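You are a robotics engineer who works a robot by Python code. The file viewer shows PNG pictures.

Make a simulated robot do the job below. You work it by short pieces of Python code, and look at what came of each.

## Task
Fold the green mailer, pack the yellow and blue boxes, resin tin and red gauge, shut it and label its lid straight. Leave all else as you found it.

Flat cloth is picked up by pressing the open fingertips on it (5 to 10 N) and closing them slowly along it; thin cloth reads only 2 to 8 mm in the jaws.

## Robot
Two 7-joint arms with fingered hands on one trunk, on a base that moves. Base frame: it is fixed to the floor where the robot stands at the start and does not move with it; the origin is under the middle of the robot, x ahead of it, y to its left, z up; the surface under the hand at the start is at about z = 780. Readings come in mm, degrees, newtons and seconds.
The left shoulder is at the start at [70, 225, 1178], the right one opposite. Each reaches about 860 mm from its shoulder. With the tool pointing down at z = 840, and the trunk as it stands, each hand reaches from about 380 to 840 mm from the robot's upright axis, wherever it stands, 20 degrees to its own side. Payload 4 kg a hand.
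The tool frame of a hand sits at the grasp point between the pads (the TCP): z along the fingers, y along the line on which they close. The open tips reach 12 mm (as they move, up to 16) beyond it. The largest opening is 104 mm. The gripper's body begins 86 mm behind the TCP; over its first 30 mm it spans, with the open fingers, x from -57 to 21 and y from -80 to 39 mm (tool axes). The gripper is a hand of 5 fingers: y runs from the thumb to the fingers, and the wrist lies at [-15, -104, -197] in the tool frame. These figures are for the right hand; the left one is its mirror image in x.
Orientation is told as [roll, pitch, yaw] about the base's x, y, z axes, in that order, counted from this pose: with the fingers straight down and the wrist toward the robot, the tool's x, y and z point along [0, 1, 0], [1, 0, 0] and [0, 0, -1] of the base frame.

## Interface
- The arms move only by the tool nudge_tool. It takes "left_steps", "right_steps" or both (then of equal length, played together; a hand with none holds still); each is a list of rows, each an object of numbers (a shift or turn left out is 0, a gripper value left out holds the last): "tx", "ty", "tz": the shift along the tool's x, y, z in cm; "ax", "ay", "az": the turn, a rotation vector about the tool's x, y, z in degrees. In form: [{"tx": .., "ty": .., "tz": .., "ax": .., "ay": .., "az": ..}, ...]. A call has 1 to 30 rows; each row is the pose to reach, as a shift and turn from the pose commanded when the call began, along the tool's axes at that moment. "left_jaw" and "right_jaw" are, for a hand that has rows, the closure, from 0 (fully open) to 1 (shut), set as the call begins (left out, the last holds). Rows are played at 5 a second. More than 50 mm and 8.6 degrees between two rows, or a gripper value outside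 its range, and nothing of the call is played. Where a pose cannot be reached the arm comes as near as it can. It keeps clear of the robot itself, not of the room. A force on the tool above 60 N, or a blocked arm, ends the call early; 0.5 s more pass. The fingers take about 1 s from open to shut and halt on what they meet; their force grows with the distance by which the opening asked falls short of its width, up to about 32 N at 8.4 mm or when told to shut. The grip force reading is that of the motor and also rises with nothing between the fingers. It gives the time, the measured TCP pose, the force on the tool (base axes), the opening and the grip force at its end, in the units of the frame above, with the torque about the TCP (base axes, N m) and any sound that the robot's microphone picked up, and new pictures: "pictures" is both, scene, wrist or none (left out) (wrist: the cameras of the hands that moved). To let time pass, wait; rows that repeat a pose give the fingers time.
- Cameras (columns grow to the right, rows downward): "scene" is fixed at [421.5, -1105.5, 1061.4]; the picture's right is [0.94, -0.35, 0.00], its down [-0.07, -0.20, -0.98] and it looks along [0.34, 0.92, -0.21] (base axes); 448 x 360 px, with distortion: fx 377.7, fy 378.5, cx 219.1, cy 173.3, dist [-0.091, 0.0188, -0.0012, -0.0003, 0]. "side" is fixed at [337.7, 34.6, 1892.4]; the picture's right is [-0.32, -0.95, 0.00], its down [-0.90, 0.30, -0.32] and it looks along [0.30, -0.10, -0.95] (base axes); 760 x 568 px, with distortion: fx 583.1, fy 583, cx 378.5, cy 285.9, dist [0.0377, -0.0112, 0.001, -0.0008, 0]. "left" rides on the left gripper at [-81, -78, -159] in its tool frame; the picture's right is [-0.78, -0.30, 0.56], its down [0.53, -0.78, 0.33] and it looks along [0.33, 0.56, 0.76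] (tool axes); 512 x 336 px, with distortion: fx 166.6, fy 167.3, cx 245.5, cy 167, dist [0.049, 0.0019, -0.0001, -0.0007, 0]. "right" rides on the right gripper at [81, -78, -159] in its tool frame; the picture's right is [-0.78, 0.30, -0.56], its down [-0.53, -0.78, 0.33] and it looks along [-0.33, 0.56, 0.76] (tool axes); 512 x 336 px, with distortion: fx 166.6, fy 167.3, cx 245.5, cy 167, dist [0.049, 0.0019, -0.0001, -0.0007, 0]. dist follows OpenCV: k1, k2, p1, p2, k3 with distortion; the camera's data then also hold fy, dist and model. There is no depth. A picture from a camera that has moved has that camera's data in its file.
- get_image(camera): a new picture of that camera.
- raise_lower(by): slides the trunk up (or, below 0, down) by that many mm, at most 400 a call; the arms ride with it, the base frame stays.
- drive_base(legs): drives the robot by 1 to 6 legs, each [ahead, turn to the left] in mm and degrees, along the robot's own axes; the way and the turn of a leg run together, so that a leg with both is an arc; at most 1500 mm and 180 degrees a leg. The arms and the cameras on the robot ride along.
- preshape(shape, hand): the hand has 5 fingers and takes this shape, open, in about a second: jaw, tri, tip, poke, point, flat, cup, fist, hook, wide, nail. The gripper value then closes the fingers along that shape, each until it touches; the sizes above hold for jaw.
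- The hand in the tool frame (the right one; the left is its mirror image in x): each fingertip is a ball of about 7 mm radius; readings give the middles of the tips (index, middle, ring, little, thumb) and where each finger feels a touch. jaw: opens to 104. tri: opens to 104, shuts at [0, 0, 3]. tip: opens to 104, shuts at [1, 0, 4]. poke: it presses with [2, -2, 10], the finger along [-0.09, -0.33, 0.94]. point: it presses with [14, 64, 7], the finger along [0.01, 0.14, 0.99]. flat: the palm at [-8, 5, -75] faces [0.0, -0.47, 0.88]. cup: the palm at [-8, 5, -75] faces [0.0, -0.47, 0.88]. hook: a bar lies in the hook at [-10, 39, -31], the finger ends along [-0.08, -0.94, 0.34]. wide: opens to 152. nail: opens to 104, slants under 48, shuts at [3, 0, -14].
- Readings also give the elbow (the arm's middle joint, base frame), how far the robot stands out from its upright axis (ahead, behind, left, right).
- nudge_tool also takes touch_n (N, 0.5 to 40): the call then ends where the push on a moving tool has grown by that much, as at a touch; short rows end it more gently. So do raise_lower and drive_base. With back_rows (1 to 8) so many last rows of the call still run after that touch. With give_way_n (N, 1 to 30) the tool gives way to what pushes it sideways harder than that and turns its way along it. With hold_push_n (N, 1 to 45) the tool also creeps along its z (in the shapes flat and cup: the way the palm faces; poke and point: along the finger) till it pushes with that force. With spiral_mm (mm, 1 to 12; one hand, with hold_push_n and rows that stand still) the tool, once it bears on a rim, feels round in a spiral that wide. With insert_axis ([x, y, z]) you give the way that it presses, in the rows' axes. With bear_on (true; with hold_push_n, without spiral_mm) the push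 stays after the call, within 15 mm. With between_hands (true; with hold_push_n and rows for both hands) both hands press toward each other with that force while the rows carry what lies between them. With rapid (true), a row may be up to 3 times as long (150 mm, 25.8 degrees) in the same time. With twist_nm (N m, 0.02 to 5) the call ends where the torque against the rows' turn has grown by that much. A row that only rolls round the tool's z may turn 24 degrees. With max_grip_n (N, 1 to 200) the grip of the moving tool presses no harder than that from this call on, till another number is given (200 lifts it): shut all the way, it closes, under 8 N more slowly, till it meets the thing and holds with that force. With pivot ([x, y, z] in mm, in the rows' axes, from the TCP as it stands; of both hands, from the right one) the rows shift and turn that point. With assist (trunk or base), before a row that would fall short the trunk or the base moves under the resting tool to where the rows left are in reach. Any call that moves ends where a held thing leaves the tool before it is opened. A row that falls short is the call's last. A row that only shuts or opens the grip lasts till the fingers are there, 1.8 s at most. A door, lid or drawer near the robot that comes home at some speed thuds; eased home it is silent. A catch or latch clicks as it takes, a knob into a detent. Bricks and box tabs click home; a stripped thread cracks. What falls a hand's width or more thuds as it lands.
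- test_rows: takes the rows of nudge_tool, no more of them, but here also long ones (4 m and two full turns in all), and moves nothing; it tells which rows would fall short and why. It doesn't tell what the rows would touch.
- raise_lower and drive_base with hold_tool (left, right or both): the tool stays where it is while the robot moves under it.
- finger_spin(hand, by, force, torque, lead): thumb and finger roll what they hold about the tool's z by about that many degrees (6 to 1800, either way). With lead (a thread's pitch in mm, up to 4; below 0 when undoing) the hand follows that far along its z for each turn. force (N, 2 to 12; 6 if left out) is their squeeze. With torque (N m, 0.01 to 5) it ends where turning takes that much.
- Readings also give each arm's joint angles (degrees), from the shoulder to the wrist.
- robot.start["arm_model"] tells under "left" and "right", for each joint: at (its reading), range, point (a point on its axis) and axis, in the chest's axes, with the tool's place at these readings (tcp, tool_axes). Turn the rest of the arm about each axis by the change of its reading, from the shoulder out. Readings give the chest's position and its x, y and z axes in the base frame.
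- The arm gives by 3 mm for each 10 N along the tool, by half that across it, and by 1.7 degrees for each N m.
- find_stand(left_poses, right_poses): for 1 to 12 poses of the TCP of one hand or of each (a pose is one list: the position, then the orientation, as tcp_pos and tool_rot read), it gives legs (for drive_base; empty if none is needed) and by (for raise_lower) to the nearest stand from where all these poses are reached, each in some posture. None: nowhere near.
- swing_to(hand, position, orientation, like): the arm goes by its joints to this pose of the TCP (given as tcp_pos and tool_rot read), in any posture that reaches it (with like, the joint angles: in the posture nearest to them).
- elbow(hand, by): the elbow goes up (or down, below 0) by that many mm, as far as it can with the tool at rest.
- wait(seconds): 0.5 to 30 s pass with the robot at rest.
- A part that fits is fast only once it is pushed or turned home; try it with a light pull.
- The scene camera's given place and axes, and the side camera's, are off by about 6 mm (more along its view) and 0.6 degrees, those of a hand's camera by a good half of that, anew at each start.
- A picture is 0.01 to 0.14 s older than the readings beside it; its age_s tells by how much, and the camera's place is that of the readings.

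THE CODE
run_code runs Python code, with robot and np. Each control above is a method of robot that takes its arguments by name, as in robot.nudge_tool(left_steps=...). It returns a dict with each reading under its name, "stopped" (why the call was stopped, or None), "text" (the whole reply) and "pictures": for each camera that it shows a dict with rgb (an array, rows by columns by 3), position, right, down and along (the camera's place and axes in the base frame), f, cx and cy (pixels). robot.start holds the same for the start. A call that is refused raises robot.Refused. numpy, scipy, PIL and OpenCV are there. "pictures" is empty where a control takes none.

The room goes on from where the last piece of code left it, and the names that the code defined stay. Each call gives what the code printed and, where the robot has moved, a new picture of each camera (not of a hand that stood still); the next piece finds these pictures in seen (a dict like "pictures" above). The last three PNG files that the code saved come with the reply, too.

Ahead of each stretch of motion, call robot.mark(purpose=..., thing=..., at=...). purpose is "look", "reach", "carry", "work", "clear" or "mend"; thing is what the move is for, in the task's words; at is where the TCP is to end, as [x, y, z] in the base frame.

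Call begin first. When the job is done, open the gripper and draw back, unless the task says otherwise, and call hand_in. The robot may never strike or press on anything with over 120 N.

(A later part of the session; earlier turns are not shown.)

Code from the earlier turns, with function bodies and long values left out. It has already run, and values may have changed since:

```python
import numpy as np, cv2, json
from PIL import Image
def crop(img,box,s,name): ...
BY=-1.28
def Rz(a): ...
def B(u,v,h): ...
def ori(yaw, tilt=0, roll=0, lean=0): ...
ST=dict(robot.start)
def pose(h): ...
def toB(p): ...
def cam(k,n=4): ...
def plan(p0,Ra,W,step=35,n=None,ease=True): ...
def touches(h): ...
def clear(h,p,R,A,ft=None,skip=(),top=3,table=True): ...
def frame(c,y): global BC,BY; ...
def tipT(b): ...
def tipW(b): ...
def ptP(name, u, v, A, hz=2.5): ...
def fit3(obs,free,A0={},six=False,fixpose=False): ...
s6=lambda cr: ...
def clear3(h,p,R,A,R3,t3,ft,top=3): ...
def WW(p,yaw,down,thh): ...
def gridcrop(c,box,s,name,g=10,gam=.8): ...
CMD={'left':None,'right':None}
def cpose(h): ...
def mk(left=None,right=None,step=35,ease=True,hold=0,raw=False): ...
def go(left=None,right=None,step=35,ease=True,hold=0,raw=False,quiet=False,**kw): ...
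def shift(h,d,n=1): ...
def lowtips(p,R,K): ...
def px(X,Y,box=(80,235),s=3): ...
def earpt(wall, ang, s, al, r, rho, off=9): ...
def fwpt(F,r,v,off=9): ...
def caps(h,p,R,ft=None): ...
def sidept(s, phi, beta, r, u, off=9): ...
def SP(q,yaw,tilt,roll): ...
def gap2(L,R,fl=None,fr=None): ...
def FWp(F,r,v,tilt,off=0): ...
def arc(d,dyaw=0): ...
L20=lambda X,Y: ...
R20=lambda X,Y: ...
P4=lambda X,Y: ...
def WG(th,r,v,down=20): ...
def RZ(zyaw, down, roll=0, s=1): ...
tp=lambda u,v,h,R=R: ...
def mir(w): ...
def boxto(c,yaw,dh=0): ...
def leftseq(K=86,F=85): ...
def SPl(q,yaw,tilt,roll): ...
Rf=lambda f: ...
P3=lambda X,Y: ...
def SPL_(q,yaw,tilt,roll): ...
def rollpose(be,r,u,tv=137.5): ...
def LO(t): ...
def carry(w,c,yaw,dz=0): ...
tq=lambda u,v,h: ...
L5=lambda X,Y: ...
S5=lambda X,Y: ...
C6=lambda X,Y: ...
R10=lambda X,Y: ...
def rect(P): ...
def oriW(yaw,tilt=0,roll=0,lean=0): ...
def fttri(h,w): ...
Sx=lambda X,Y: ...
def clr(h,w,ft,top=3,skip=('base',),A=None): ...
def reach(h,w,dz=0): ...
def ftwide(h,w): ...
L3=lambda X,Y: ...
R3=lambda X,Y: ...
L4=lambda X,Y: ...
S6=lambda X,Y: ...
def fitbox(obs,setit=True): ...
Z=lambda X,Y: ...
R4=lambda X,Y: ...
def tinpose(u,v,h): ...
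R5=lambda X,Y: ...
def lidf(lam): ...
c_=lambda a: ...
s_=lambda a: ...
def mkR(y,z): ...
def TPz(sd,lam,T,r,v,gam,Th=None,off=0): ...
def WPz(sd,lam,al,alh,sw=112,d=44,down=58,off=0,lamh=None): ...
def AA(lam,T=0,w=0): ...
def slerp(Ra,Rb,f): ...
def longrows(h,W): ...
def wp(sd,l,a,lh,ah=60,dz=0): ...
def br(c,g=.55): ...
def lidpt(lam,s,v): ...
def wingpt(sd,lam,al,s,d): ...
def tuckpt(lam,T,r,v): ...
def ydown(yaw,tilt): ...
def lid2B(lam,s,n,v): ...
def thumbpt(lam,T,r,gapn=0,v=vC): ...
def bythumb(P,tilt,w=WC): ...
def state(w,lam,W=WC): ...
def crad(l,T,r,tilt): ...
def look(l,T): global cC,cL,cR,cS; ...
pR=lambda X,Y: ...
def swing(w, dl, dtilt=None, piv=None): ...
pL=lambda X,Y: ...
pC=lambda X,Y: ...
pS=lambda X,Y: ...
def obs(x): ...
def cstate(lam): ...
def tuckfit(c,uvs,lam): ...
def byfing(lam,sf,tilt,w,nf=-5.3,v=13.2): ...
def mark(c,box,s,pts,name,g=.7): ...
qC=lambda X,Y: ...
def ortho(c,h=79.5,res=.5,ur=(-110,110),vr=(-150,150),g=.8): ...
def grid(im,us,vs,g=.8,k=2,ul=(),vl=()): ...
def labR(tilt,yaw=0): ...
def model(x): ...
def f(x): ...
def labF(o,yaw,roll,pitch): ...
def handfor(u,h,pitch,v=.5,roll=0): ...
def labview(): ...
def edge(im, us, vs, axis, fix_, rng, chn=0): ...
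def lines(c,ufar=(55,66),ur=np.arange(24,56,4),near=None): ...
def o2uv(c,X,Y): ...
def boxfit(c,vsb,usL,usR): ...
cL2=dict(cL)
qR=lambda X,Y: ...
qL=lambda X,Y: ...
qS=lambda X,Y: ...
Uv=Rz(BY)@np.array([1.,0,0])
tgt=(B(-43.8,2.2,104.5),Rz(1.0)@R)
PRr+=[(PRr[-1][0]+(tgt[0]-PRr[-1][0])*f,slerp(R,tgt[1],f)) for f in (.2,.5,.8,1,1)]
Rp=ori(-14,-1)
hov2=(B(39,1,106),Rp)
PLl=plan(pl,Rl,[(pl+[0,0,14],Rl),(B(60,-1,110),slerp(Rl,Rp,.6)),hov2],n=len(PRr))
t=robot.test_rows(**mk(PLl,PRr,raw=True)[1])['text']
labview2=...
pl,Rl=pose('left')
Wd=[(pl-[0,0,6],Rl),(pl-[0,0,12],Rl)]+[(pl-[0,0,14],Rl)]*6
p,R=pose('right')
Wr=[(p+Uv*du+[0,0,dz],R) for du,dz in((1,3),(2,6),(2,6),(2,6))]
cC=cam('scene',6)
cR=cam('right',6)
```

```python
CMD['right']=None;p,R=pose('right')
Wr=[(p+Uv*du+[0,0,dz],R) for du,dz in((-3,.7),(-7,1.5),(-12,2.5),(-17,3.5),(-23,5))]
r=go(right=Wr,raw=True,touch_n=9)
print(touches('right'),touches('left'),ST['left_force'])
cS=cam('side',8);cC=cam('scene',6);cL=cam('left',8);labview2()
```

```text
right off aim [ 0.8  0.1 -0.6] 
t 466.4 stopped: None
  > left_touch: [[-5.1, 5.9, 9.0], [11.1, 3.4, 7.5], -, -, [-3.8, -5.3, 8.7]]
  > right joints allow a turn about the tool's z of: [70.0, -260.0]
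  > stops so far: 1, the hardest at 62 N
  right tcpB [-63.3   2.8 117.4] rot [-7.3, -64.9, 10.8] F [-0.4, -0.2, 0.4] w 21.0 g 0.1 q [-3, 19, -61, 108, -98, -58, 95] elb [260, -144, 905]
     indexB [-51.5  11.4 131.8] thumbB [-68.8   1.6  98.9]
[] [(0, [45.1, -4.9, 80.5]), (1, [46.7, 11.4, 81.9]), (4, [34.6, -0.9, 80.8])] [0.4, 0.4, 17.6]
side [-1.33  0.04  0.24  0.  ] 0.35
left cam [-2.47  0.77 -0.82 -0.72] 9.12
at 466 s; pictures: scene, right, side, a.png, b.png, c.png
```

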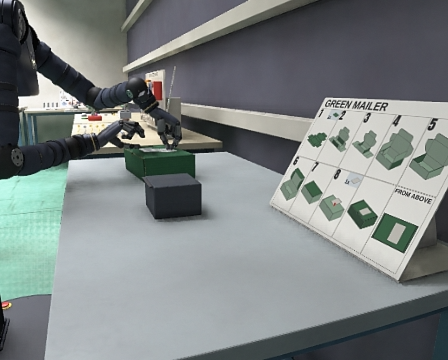

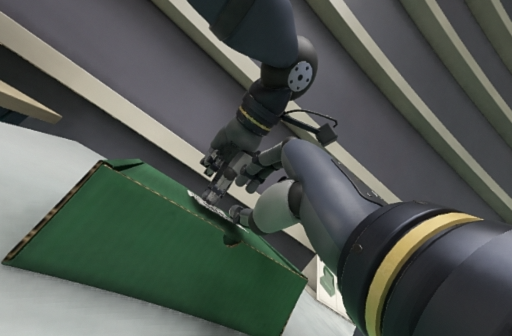

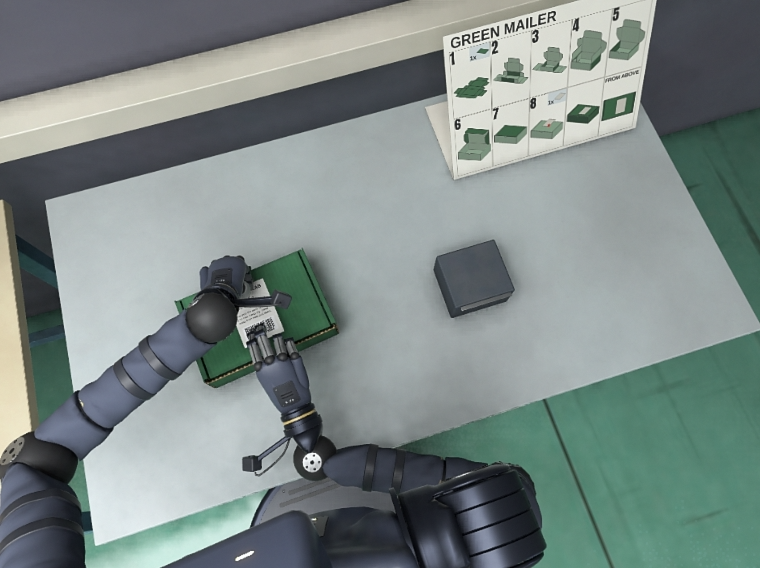

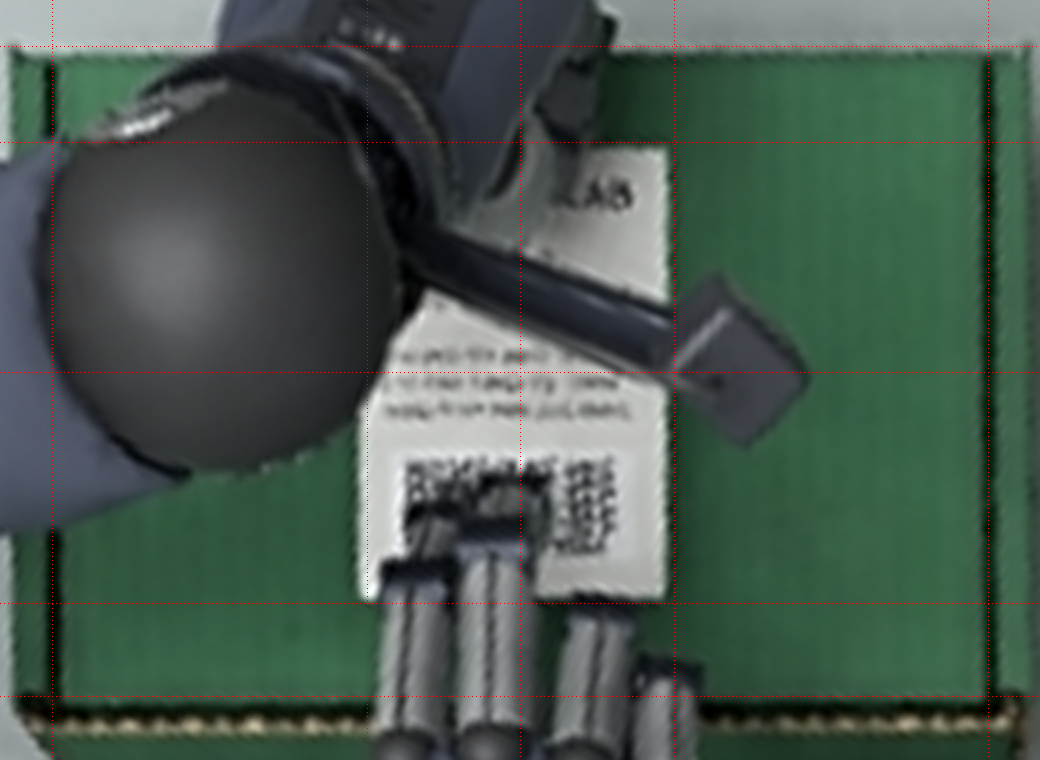

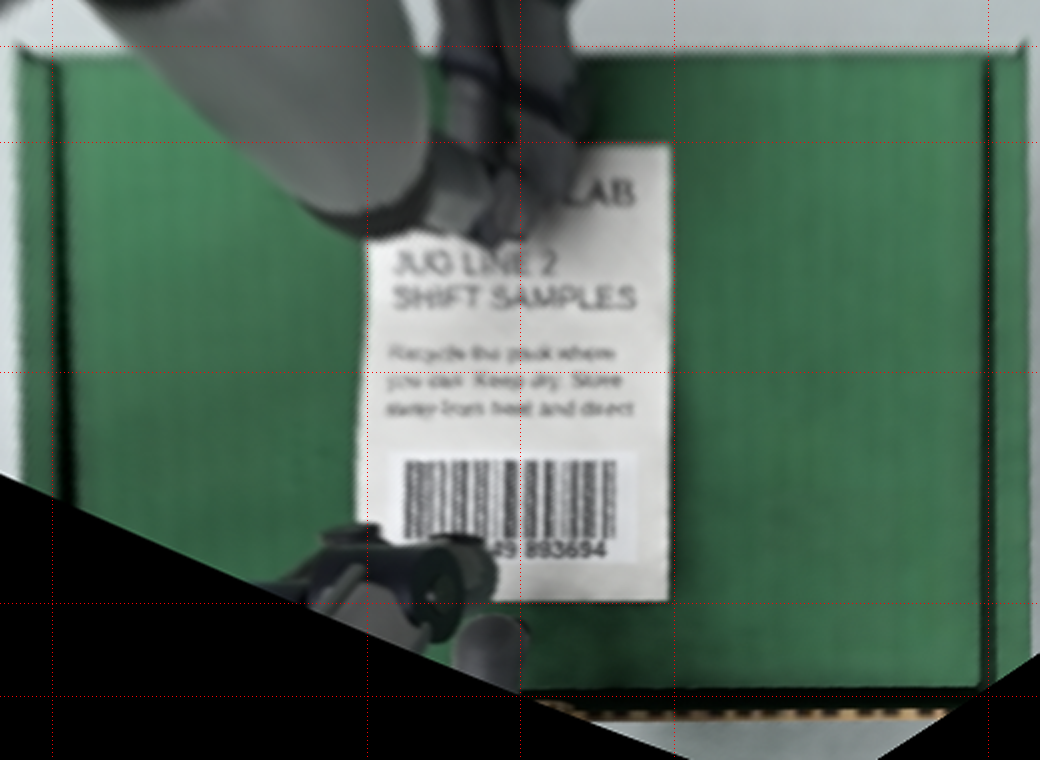

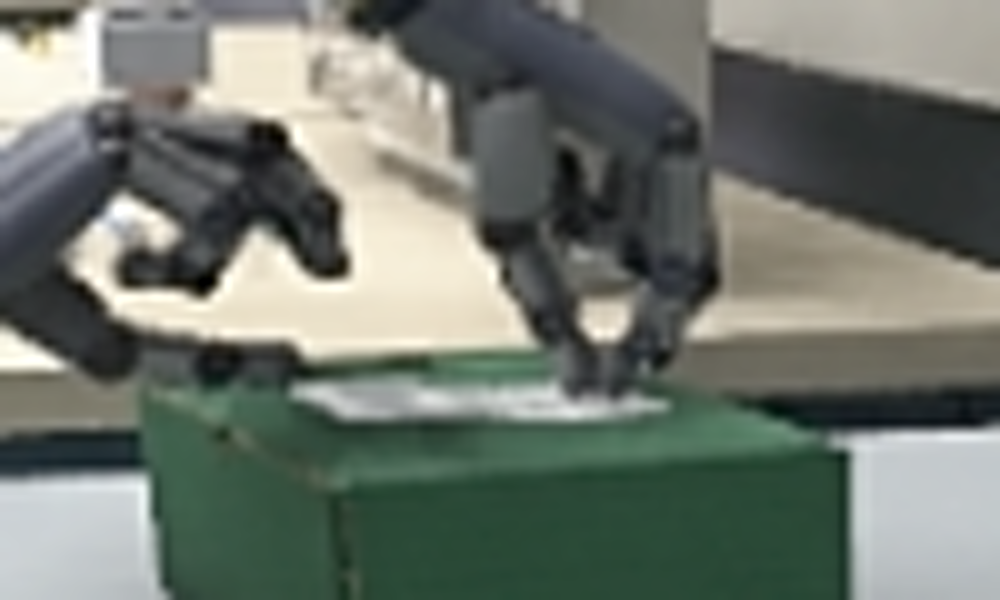

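```python
frame(B(-1.3,0,0)[:2],BY+.2)
CMD['right']=None;CMD['left']=None;p,R=pose('right');pl,Rl=pose('left')
Rr=ori(8,50)
WR_=[(B(-92,-4,130),slerp(R,Rr,.2)),(B(-112,-60,155),slerp(R,Rr,.65)),(B(-112,-130,180),Rr)]
PRr=plan(p,R,WR_,30);n=len(PRr)
hop=lambda u0,u1,R_: [(B(u0-1,1.5,101),R_),(B((u0+u1)/2,1,105),R_),(B(u1+1,1,101),R_),(B(u1,1,97),R_)]
Rp=ori(-14,0)
PLl=plan(pl,Rl,hop(41,2,Rp),n=n)
print(n,min(gap2(a,b,None,None) for a,b in zip(PLl,PRr)),min(clear('right',*b,{**AA(91,87,88),'F':87.5},None,top=1)[0] for b in PRr))
t=robot.test_rows(**mk(PLl,PRr,raw=True)[1])['text'];print(t)
if t.startswith('every row'):
    robot.mark(purpose='work',thing='label (press it onto the lid)',at=B(2,1,88).round().tolist())
    r=go(left=PLl,right=PRr,raw=True)
    cS=cam('side',6);cC=cam('scene',6);cL=cam('left',6);labview2()
```

```text
7 (22.0, 'cam', 'f0a') (15.4, 'thumb', 'F')
every row is in reach
left fingertips at the last pose, as now bent (base frame): [[694.0, 157.0, 864.0], [696.0, 174.0, 864.0], [689.0, 190.0, 931.0], [689.0, 201.0, 936.0], [685.0, 165.0, 866.0]]
right fingertips at the last pose, as now bent (base frame): [[603.0, 33.0, 971.0], [607.0, 17.0, 971.0], [550.0, -13.0, 990.0], [547.0, -26.0, 992.0], [581.0, 20.0, 943.0]]
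left off aim [34.1  6.2 -4.4] 
right off aim [  3.4 114.4 -44.3] 
t 467.6 stopped: stopped in row 4 (left hand): the held thing left the tool; the commanded pose is now the measured one
  > left joints allow a turn about the tool's z of: [180.0, -50.0]
  > right joints allow a turn about the tool's z of: [80.0, -270.0]
  > stops so far: 1, the hardest at 62 N
  > stopped in row 4 (left hand): the held thing left the tool; the commanded pose is now the measured one
  left tcpB [36.6  3.6 92.6] rot [0.3, 1.1, -8.0] F [-0.1, 0.0, 0.1] w 2.5 g 0.2 q [50, 18, -70, 100, 22, -84, 62] elb [512, 487, 1030]
     indexB [42.1 -7.3 88. ] thumbB [27.7  6.2 90.1]
  right tcpB [-96.5 -16.6 135.7] rot [-4.7, -59.8, 11.4] F [0.7, 1.0, 0.3] w 21.0 g 0.1 q [-8, 26, -59, 121, -90, -55, 88] elb [229, -183, 922]
     indexB [-83.9  -7.6 149.1] thumbB [-103.7  -17.9  117.8]
side [-0.08  0.04  0.07 -0.  ] 0.38
left cam [-0.2   1.71 -1.46 -0.51] 5.32
at 468 s; pictures: scene, right, left, side, a.png, b.png, c.png
```

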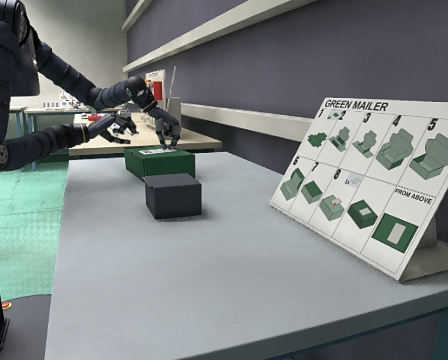

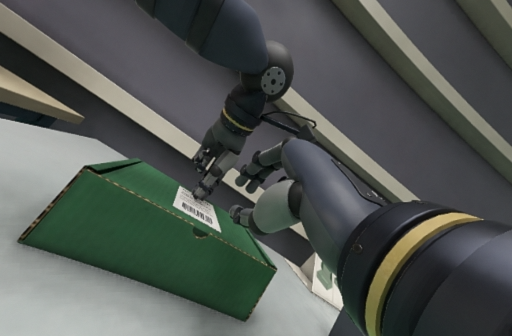

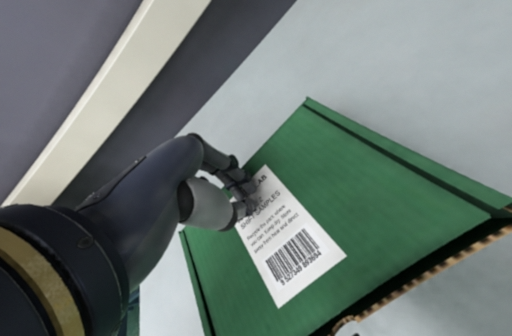

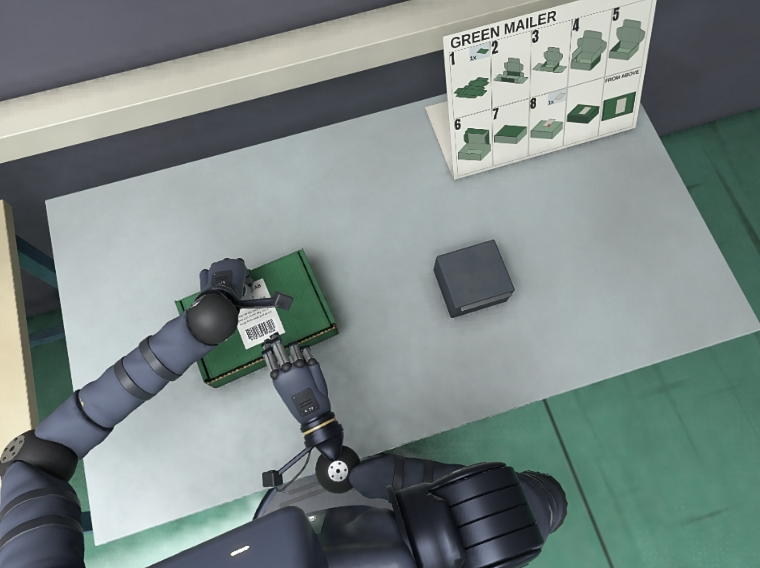

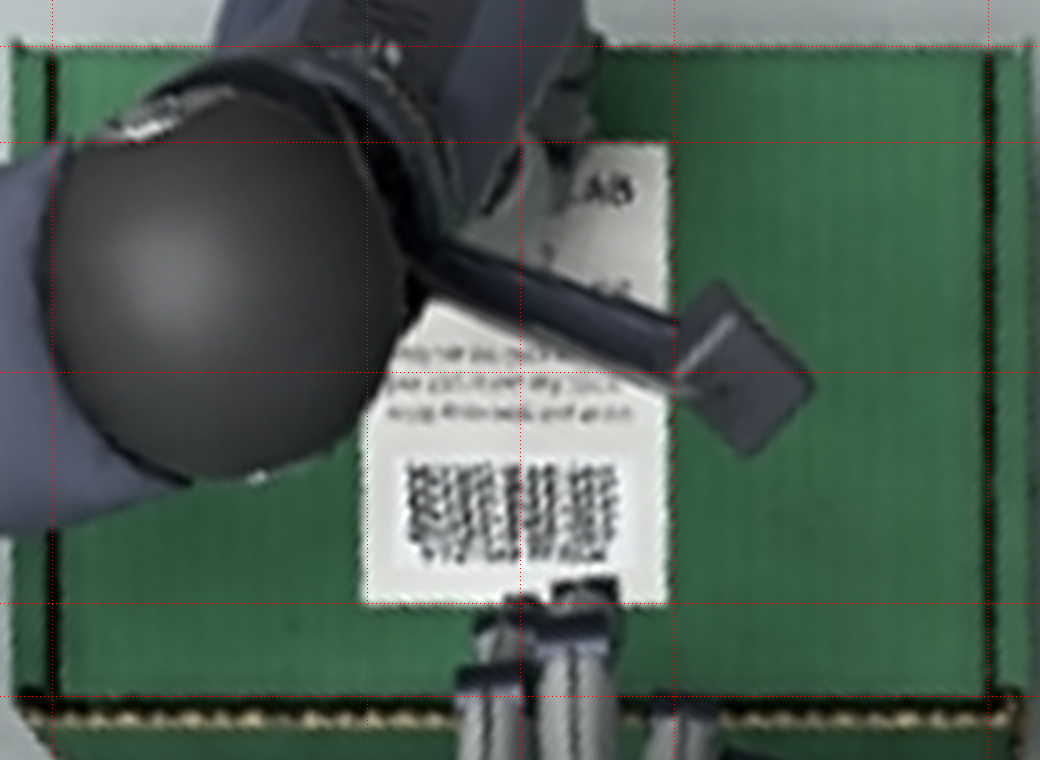

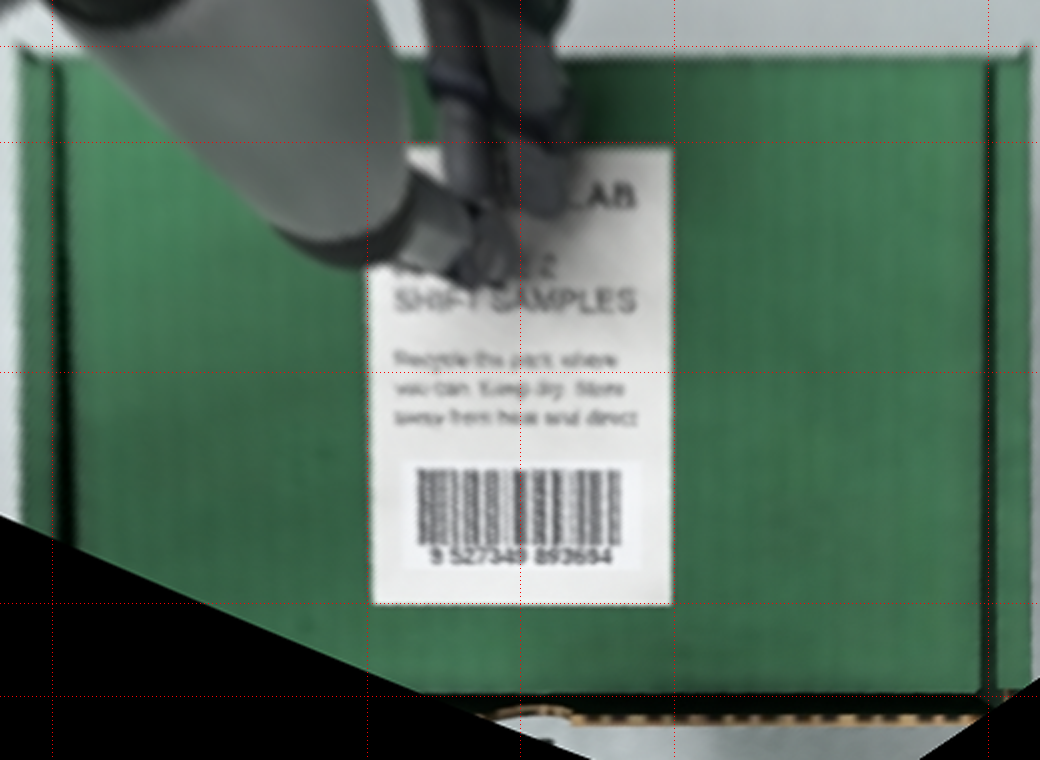

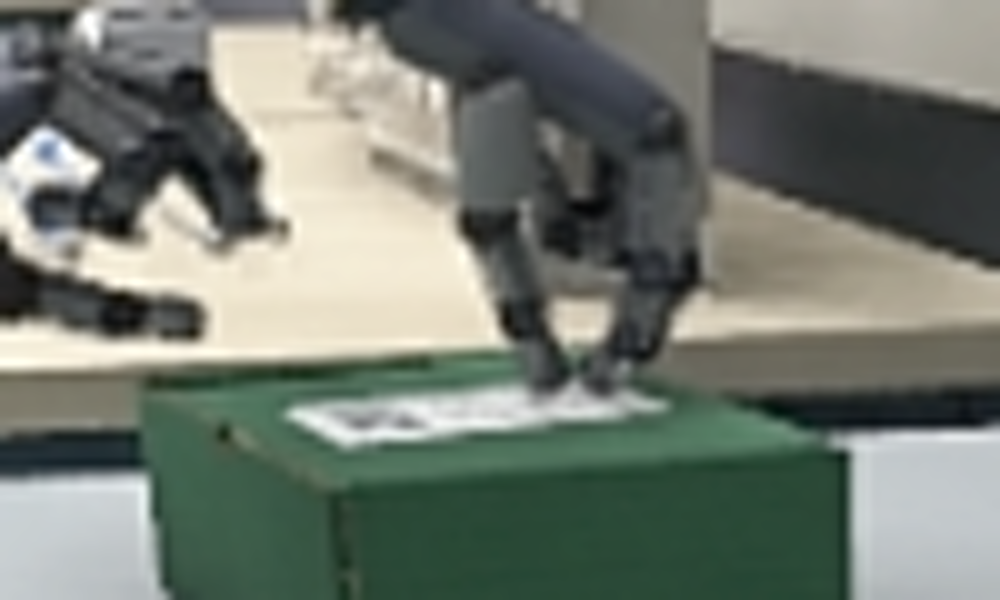

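```python
CMD['right']=None;CMD['left']=None;p,R=pose('right');pl,Rl=pose('left')
PRr=plan(p,R,WR_[1:],30);n=len(PRr)
PLl=plan(pl,Rl,[(B(33,2.5,101),Rp),(B(19,1,105),Rp),(B(5,1,101),Rp),(B(3,1,97),Rp)],n=n)
print(n,min(gap2(a,b,None,None) for a,b in zip(PLl,PRr)))
t=robot.test_rows(**mk(PLl,PRr,raw=True)[1])['text'];print(t)
if t.startswith('every row'):
    r=go(left=PLl,right=PRr,raw=True)
    if r['stopped'] is None:
        CMD['left']=None;pl,Rl=pose('left')
        r=go(left=[(pl-[0,0,5],Rl)]+[(pl-[0,0,8],Rl)]*6,raw=True,hold_push_n=16)
        print(touches('left'))
    cS=cam('side',6);cC=cam('scene',6);cL=cam('left',6);labview2()
```

```text
6 (22.8, 'cam', 'f0a')
every row is in reach
left fingertips at the last pose, as now bent (base frame): [[697.0, 153.0, 872.0], [700.0, 171.0, 872.0], [688.0, 189.0, 934.0], [688.0, 201.0, 940.0], [682.0, 164.0, 873.0]]
right fingertips at the last pose, as now bent (base frame): [[600.0, 33.0, 972.0], [604.0, 16.0, 972.0], [548.0, -14.0, 992.0], [545.0, -27.0, 994.0], [578.0, 19.0, 945.0]]
left off aim [-1.3 -2.   0. ] 
right off aim [-2.1 -1.1  2.7] 
t 470.0 stopped: None
  > left joints allow a turn about the tool's z of: [220.0, -40.0]
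  > right joints allow a turn about the tool's z of: [40.0, -60.0]
  > stops so far: 1, the hardest at 62 N
  left tcpB [ 1.5 -0.8 97. ] rot [0.0, -0.1, -7.9] F [-0.5, 0.2, -0.1] w 2.9 g 0.0 q [48, 19, -71, 107, 18, -88, 66] elb [504, 485, 1015]
     indexB [  7.1 -11.7  92.6] thumbB [-7.3  1.8 94.3]
  right tcpB [-114.2 -130.9  182.7] rot [0.1, -49.9, 14.1] F [0.4, 0.1, 0.3] w 21.0 g 0.1 q [-12, 57, -45, 142, -62, -50, 89] elb [238, -320, 1035]
     indexB [-100.5 -120.7  194. ] thumbB [-124.2 -132.7  166.3]
left off aim [ 1.3 -0.8  0.6] 
t 471.7 stopped: None
  > left_touch: [[-5.1, 9.5, 12.3], [12.2, 6.5, 11.5], -, -, [-3.1, -12.0, 12.1]]
  > left joints allow a turn about the tool's z of: [220.0, -110.0]
  > stops so far: 1, the hardest at 62 N
  left tcpB [ 2.7 -1.8 89.6] rot [-0.2, -0.5, -8.0] F [-0.9, 1.9, 16.6] w 2.3 g 0.0 q [47, 19, -71, 106, 17, -86, 66] elb [501, 486, 1014]
     indexB [  8.4 -12.7  85.3] thumbB [-6.1  1.9 86.2]
[(0, [10.8, -9.1, 77.4]), (1, [12.1, 8.4, 78.1]), (4, [-9.6, -1.9, 77.4])]
side [-0.16 -0.04  0.15  0.  ] 5.07
left cam [-2.45  0.38 -0.13 -0.67] 6.15
at 472 s; pictures: scene, right, left, side, a.png, b.png, c.png
```

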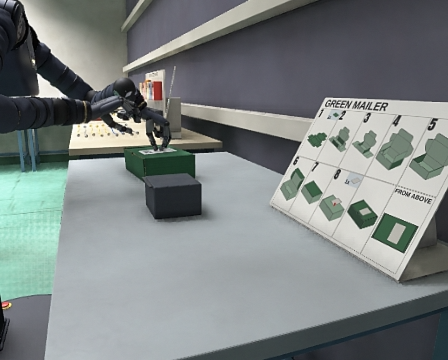

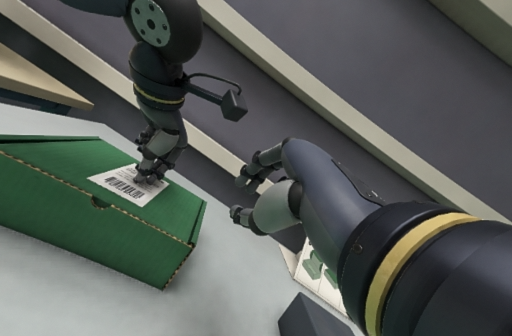

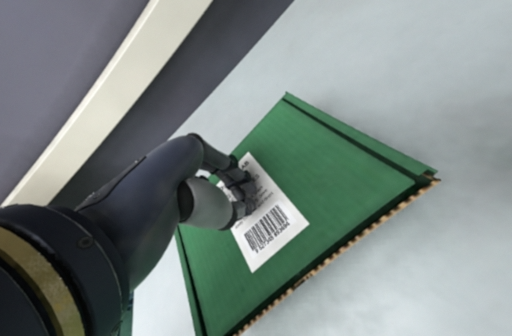

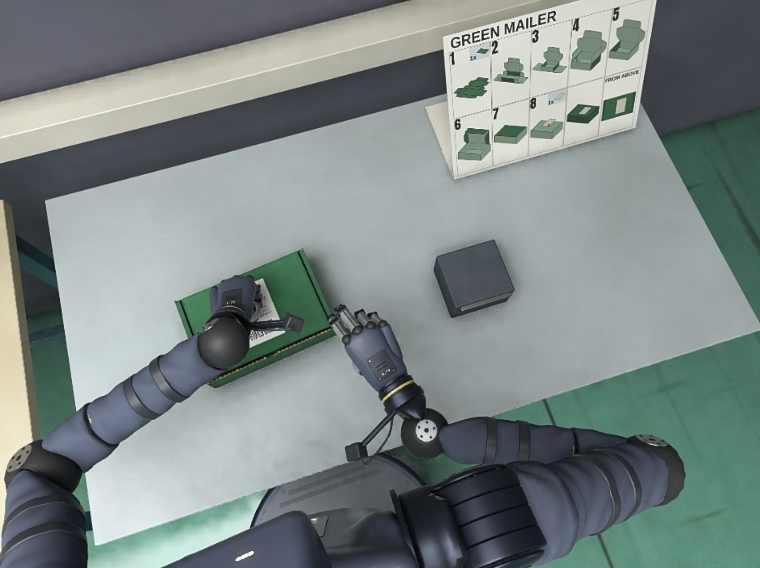

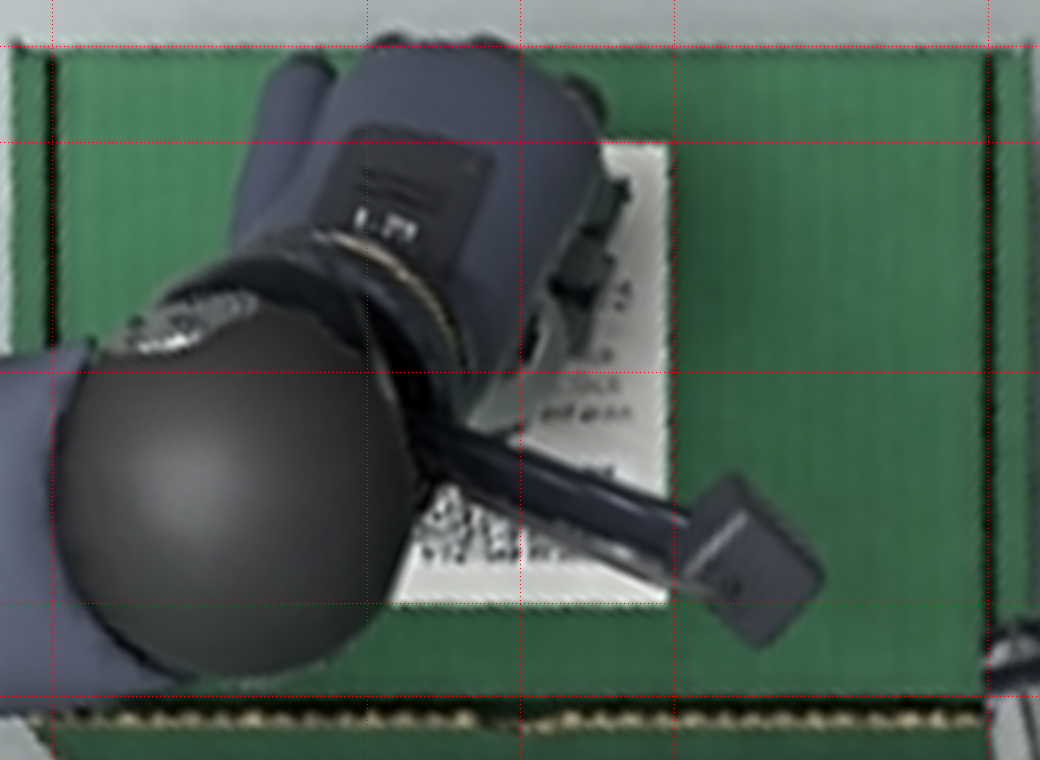

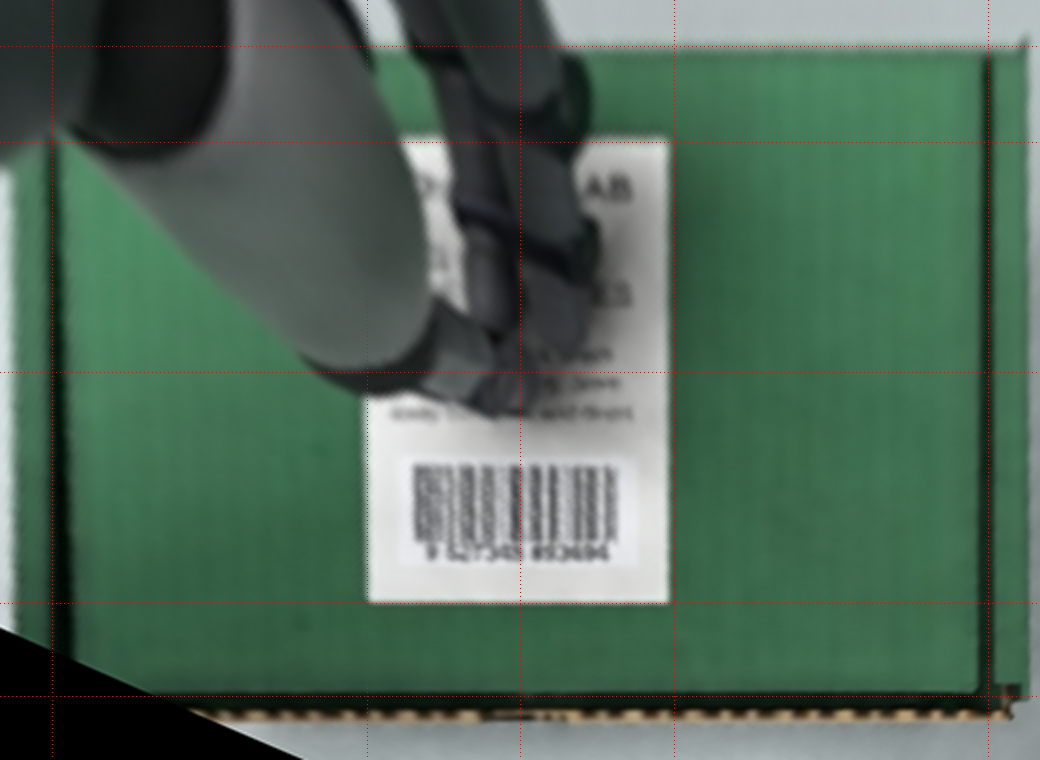

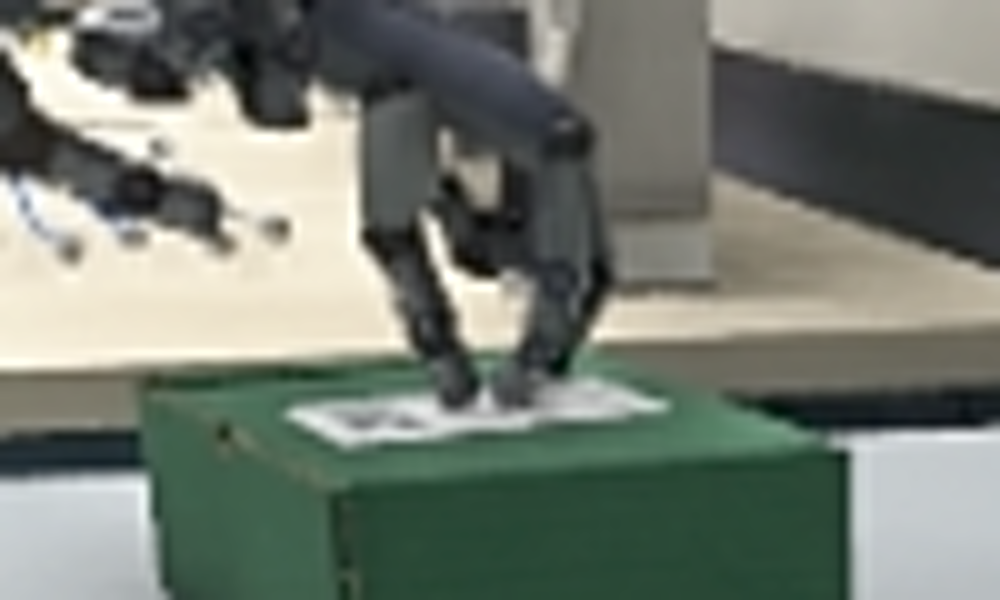

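```python
pl,Rl=pose('left');CMD['left']=(pl-[0,0,7],Rl);CMD['right']=None
Rend=(B(-85,-235,205),ori(8,42))
WLn=[(B(1,-1,99),Rp),(B(-16,0,104),Rp),(B(-33,1,99),Rp),(B(-35,1,95),Rp)]
PRr=plan(*pose('right'),[Rend],30);n=max(len(PRr),7);PRr=PRr+[PRr[-1]]*(n-len(PRr))
PLl=plan(*cpose('left'),WLn,n=n)
print(n,min(gap2(a,b,None,fttri('right',104)) for a,b in zip(PLl,PRr)),min(clear('right',*b,{**AA(91,87,88),'F':87.5},fttri('right',104),top=1)[0] for b in PRr))
t=robot.test_rows(**mk(PLl,PRr,raw=True)[1])['text'];print(t)
if t.startswith('every row'):
    robot.mark(purpose='work',thing='label (press it onto the lid)',at=B(-35,1,87).round().tolist())
    r=go(left=PLl,right=PRr,raw=True,right_jaw=0)
    if r['stopped'] and 'held thing' in r['stopped']:
        CMD['left']=None;CMD['right']=None;u=toB(pose('left')[0])[0]
        r=go(left=[(B(u-3,0,101),Rp)]+[w for w in WLn[1:] if toB(w[0])[0]<u-8],right=[Rend],step=14)
    if r['stopped'] is None:
        CMD['left']=None;pl,Rl=pose('left')
        r=go(left=[(pl-[0,0,5],Rl)]+[(pl-[0,0,8],Rl)]*6,raw=True,hold_push_n=14)
        print(touches('left'))
    cS=cam('side',6);cC=cam('scene',6);cL=cam('left',6);labview2()
```

```text
7 (35.3, 'cam', 'f0a') (82.5, 'thumb', 'F')
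every row is in reach
left fingertips at the last pose, as now bent (base frame): [[660.0, 152.0, 869.0], [662.0, 168.0, 869.0], [650.0, 187.0, 928.0], [651.0, 198.0, 935.0], [645.0, 164.0, 870.0]]
right fingertips at the last pose, as now bent (base frame): [[645.0, -67.0, 993.0], [649.0, -84.0, 993.0], [596.0, -114.0, 1021.0], [593.0, -126.0, 1024.0], [619.0, -82.0, 969.0]]
left off aim [ 0.1 -0.4 -1.8] 
right off aim [ 1.9  2.5 -0.1] 
t 473.4 stopped: None
  > left joints allow a turn about the tool's z of: [230.0, -30.0]
  > right joints allow a turn about the tool's z of: [10.0, -50.0]
  > stops so far: 1, the hardest at 62 N
  left tcpB [-34.9   0.6  93.2] rot [0.0, 0.3, -8.0] F [0.3, 0.6, -0.4] w 4.1 g 0.0 q [45, 19, -72, 113, 15, -92, 68] elb [491, 487, 1001]
     indexB [-28.  -11.6  88.5] thumbB [-43.9   2.5  89.9]
  right tcpB [ -82.8 -232.7  204.9] rot [-0.2, -41.8, 14.1] F [-0.3, -0.4, 0.0] w 101.0 g 0.0 q [-13, 85, -30, 141, -44, -44, 108] elb [271, -380, 1181]
     indexB [ -39.6 -217.3  240.5] thumbB [-125.  -239.   162.7]
left off aim [-0.2  0.1  3.6] 
t 475.3 stopped: None
  > left_touch: [[-4.9, 10.0, 12.0], [13.0, 6.7, 11.9], -, -, [-3.2, -13.3, 12.4]]
  > left joints allow a turn about the tool's z of: [230.0, -40.0]
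  > stops so far: 1, the hardest at 62 N
  left tcpB [-35.1   0.8  88.8] rot [-0.3, -0.3, -7.9] F [-1.5, 2.8, 15.0] w 2.4 g 0.1 q [44, 19, -72, 112, 14, -91, 68] elb [489, 490, 1000]
     indexB [-29.3  -9.4  84.9] thumbB [-44.    2.5  85.5]
[(0, [-26.6, -6.5, 76.9]), (1, [-25.4, 11.7, 76.9]), (4, [-48.8, 0.8, 76.3])]
side [ 0.02  0.03  0.02 -0.  ] 0.44
left cam [-3.59 -2.28 -0.15 -3.43] 3.37
at 475 s; pictures: scene, right, left, side, a.png, b.png, c.png
```

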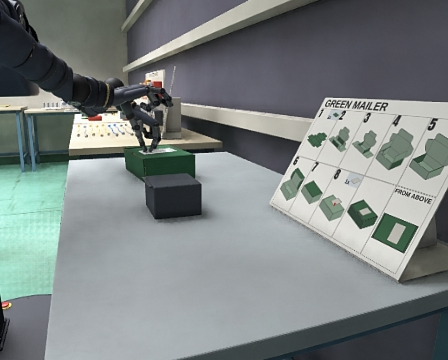

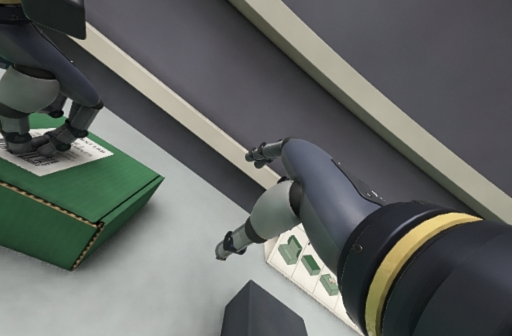

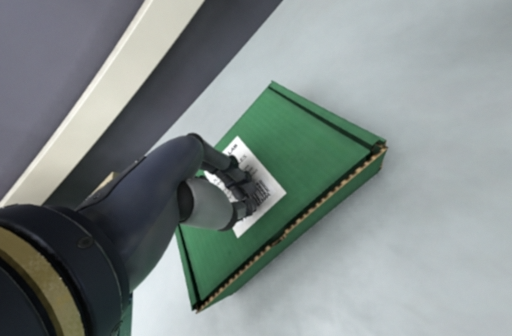

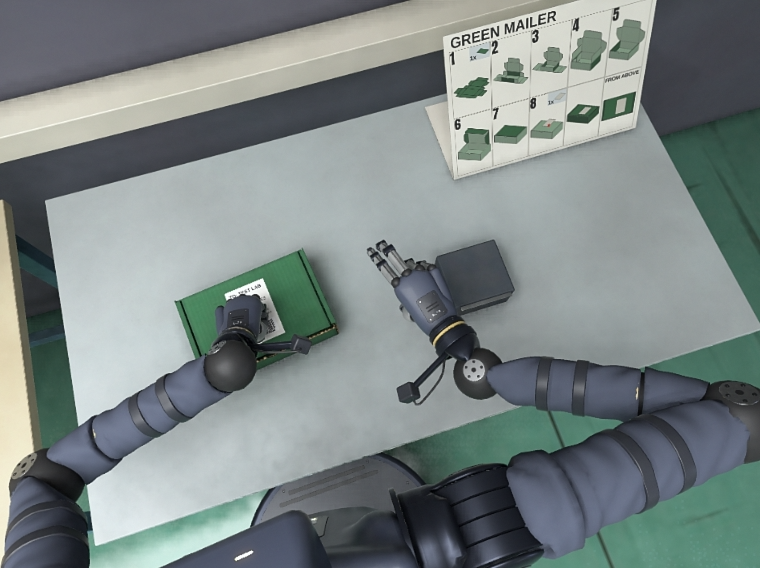

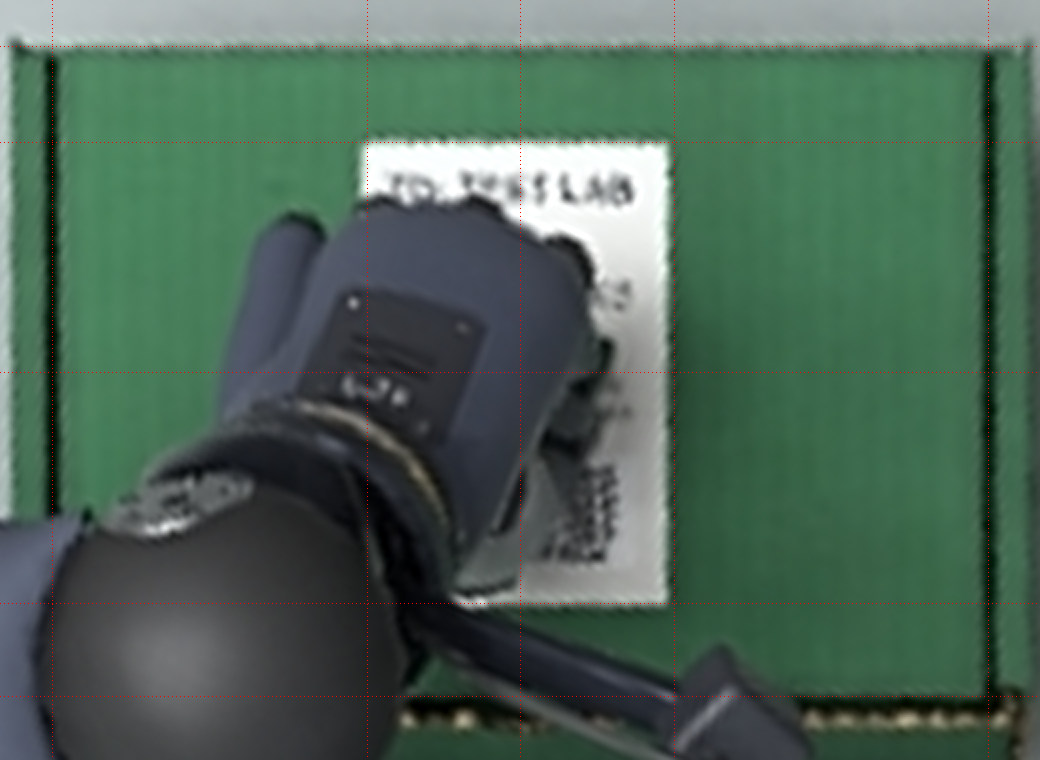

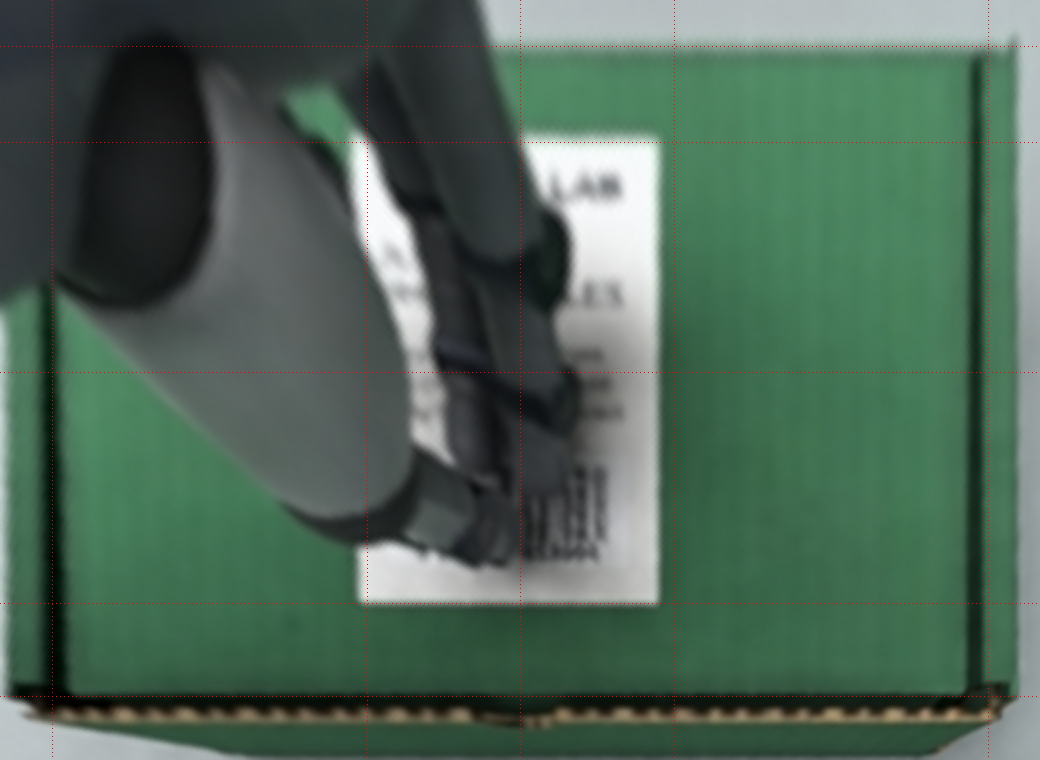

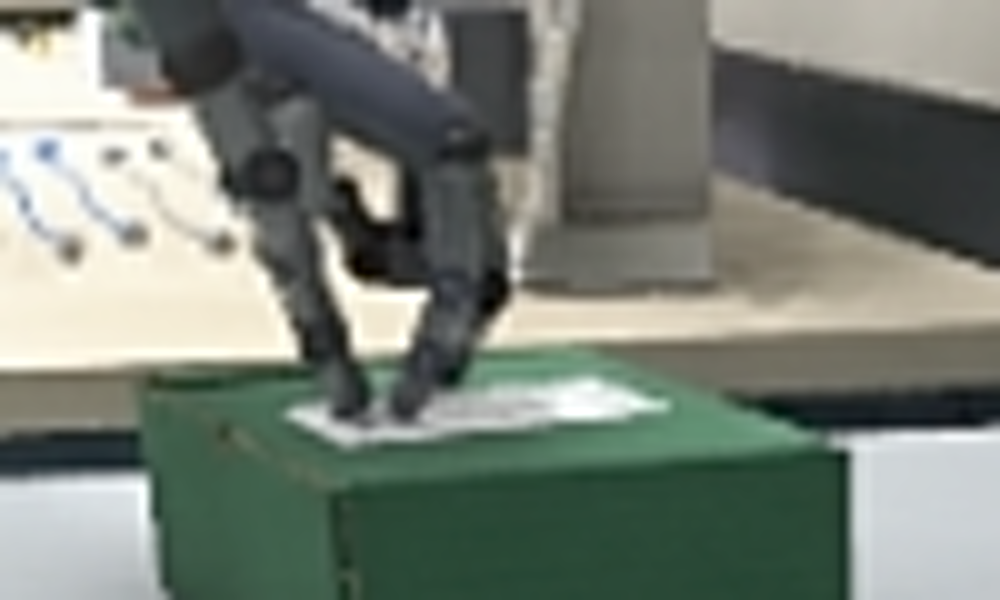

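```python
pl,Rl=pose('left');CMD['left']=(pl-[0,0,6],Rl)
Lend=(B(-20,235,205),ori(-14,10))
robot.mark(purpose='clear',thing='label and green mailer',at=Lend[0].round().tolist())
r=go(left=[(pl+[0,0,2],Rl),(pl+[0,0,14],Rl),(pl+[0,3,30],Rl)],raw=True)
CMD['left']=None;pl,Rl=pose('left')
W=[(pl+[0,25,35],Rl),(B(-25,140,190),slerp(Rl,Lend[1],.6)),Lend]
t=robot.test_rows(**mk(W,None,38)[1])['text'];print(t)
if t.startswith('every row') and toB(pl)[2]>100:
    r=go(left=W,step=38,left_jaw=0)
cS=cam('side',10);cC=cam('scene',8);cL=cam('left',6);cR=cam('right',6)
xS,e=boxfit(cS,list(range(-105,106,8)),range(-70,75,10),range(-70,75,10));print('box',xS,e)
frame(B(xS[0],xS[1],0)[:2],BY+xS[2])
print(lines(cS,ufar=(55,66),ur=np.arange(-50,56,5),near=(-62,-50)))
Image.fromarray(grid(*ortho(cS,79,ur=(-110,95),vr=(-140,140)),g=1.,ul=(83.5,2,-79),vl=(-117,0,117))).save('a.png')
crop(br(cC,.8),(110,125,210,190),10,'c.png')
Image.fromarray(np.vstack([cv2.resize(br(c,.7),None,fx=2,fy=2,interpolation=cv2.INTER_CUBIC) for c in (cL,cR)])).save('b.png')
```

```text
left off aim [ 0.3  0.1 -0.8] 
t 476.4 stopped: None
  > left joints allow a turn about the tool's z of: [240.0, -30.0]
  > stops so far: 1, the hardest at 62 N
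  left tcpB [-34.5   3.8 118. ] rot [0.0, 0.3, -8.0] F [0.0, 0.9, 0.2] w 2.5 g 0.1 q [46, 19, -70, 115, 17, -96, 67] elb [496, 488, 1011]
     indexB [-28.7  -6.3 114. ] thumbB [-43.2   6.4 115.1]
every row is in reach
left fingertips at the last pose, as now bent (base frame): [[650.0, 385.0, 982.0], [654.0, 402.0, 982.0], [630.0, 422.0, 1038.0], [630.0, 433.0, 1044.0], [635.0, 396.0, 980.0]]
left off aim [0.3 0.1 0.8] 
t 478.5 stopped: None
  > left joints allow a turn about the tool's z of: [240.0, -90.0]
  > stops so far: 1, the hardest at 62 N
  left tcpB [-19.6 235.  205.8] rot [0.1, -9.9, -7.7] F [-0.2, 0.1, 0.2] w 97.8 g 0.0 q [39, 68, -50, 140, 33, -72, 61] elb [360, 698, 1129]
     indexB [ 34.7 212.7 213. ] thumbB [-76.6 247.9 194.9]
box [0.01 0.05 0.06 0.05] 0.42
{'far': [59.61, -0.2], 'back': [83.52, -0.04], 'L': [39.67, -0.06], 'R': [-36.66, -0.35], 'near': [-55.98, -0.31]}
at 481 s; pictures: scene, left, side, a.png, c.png, b.png
```

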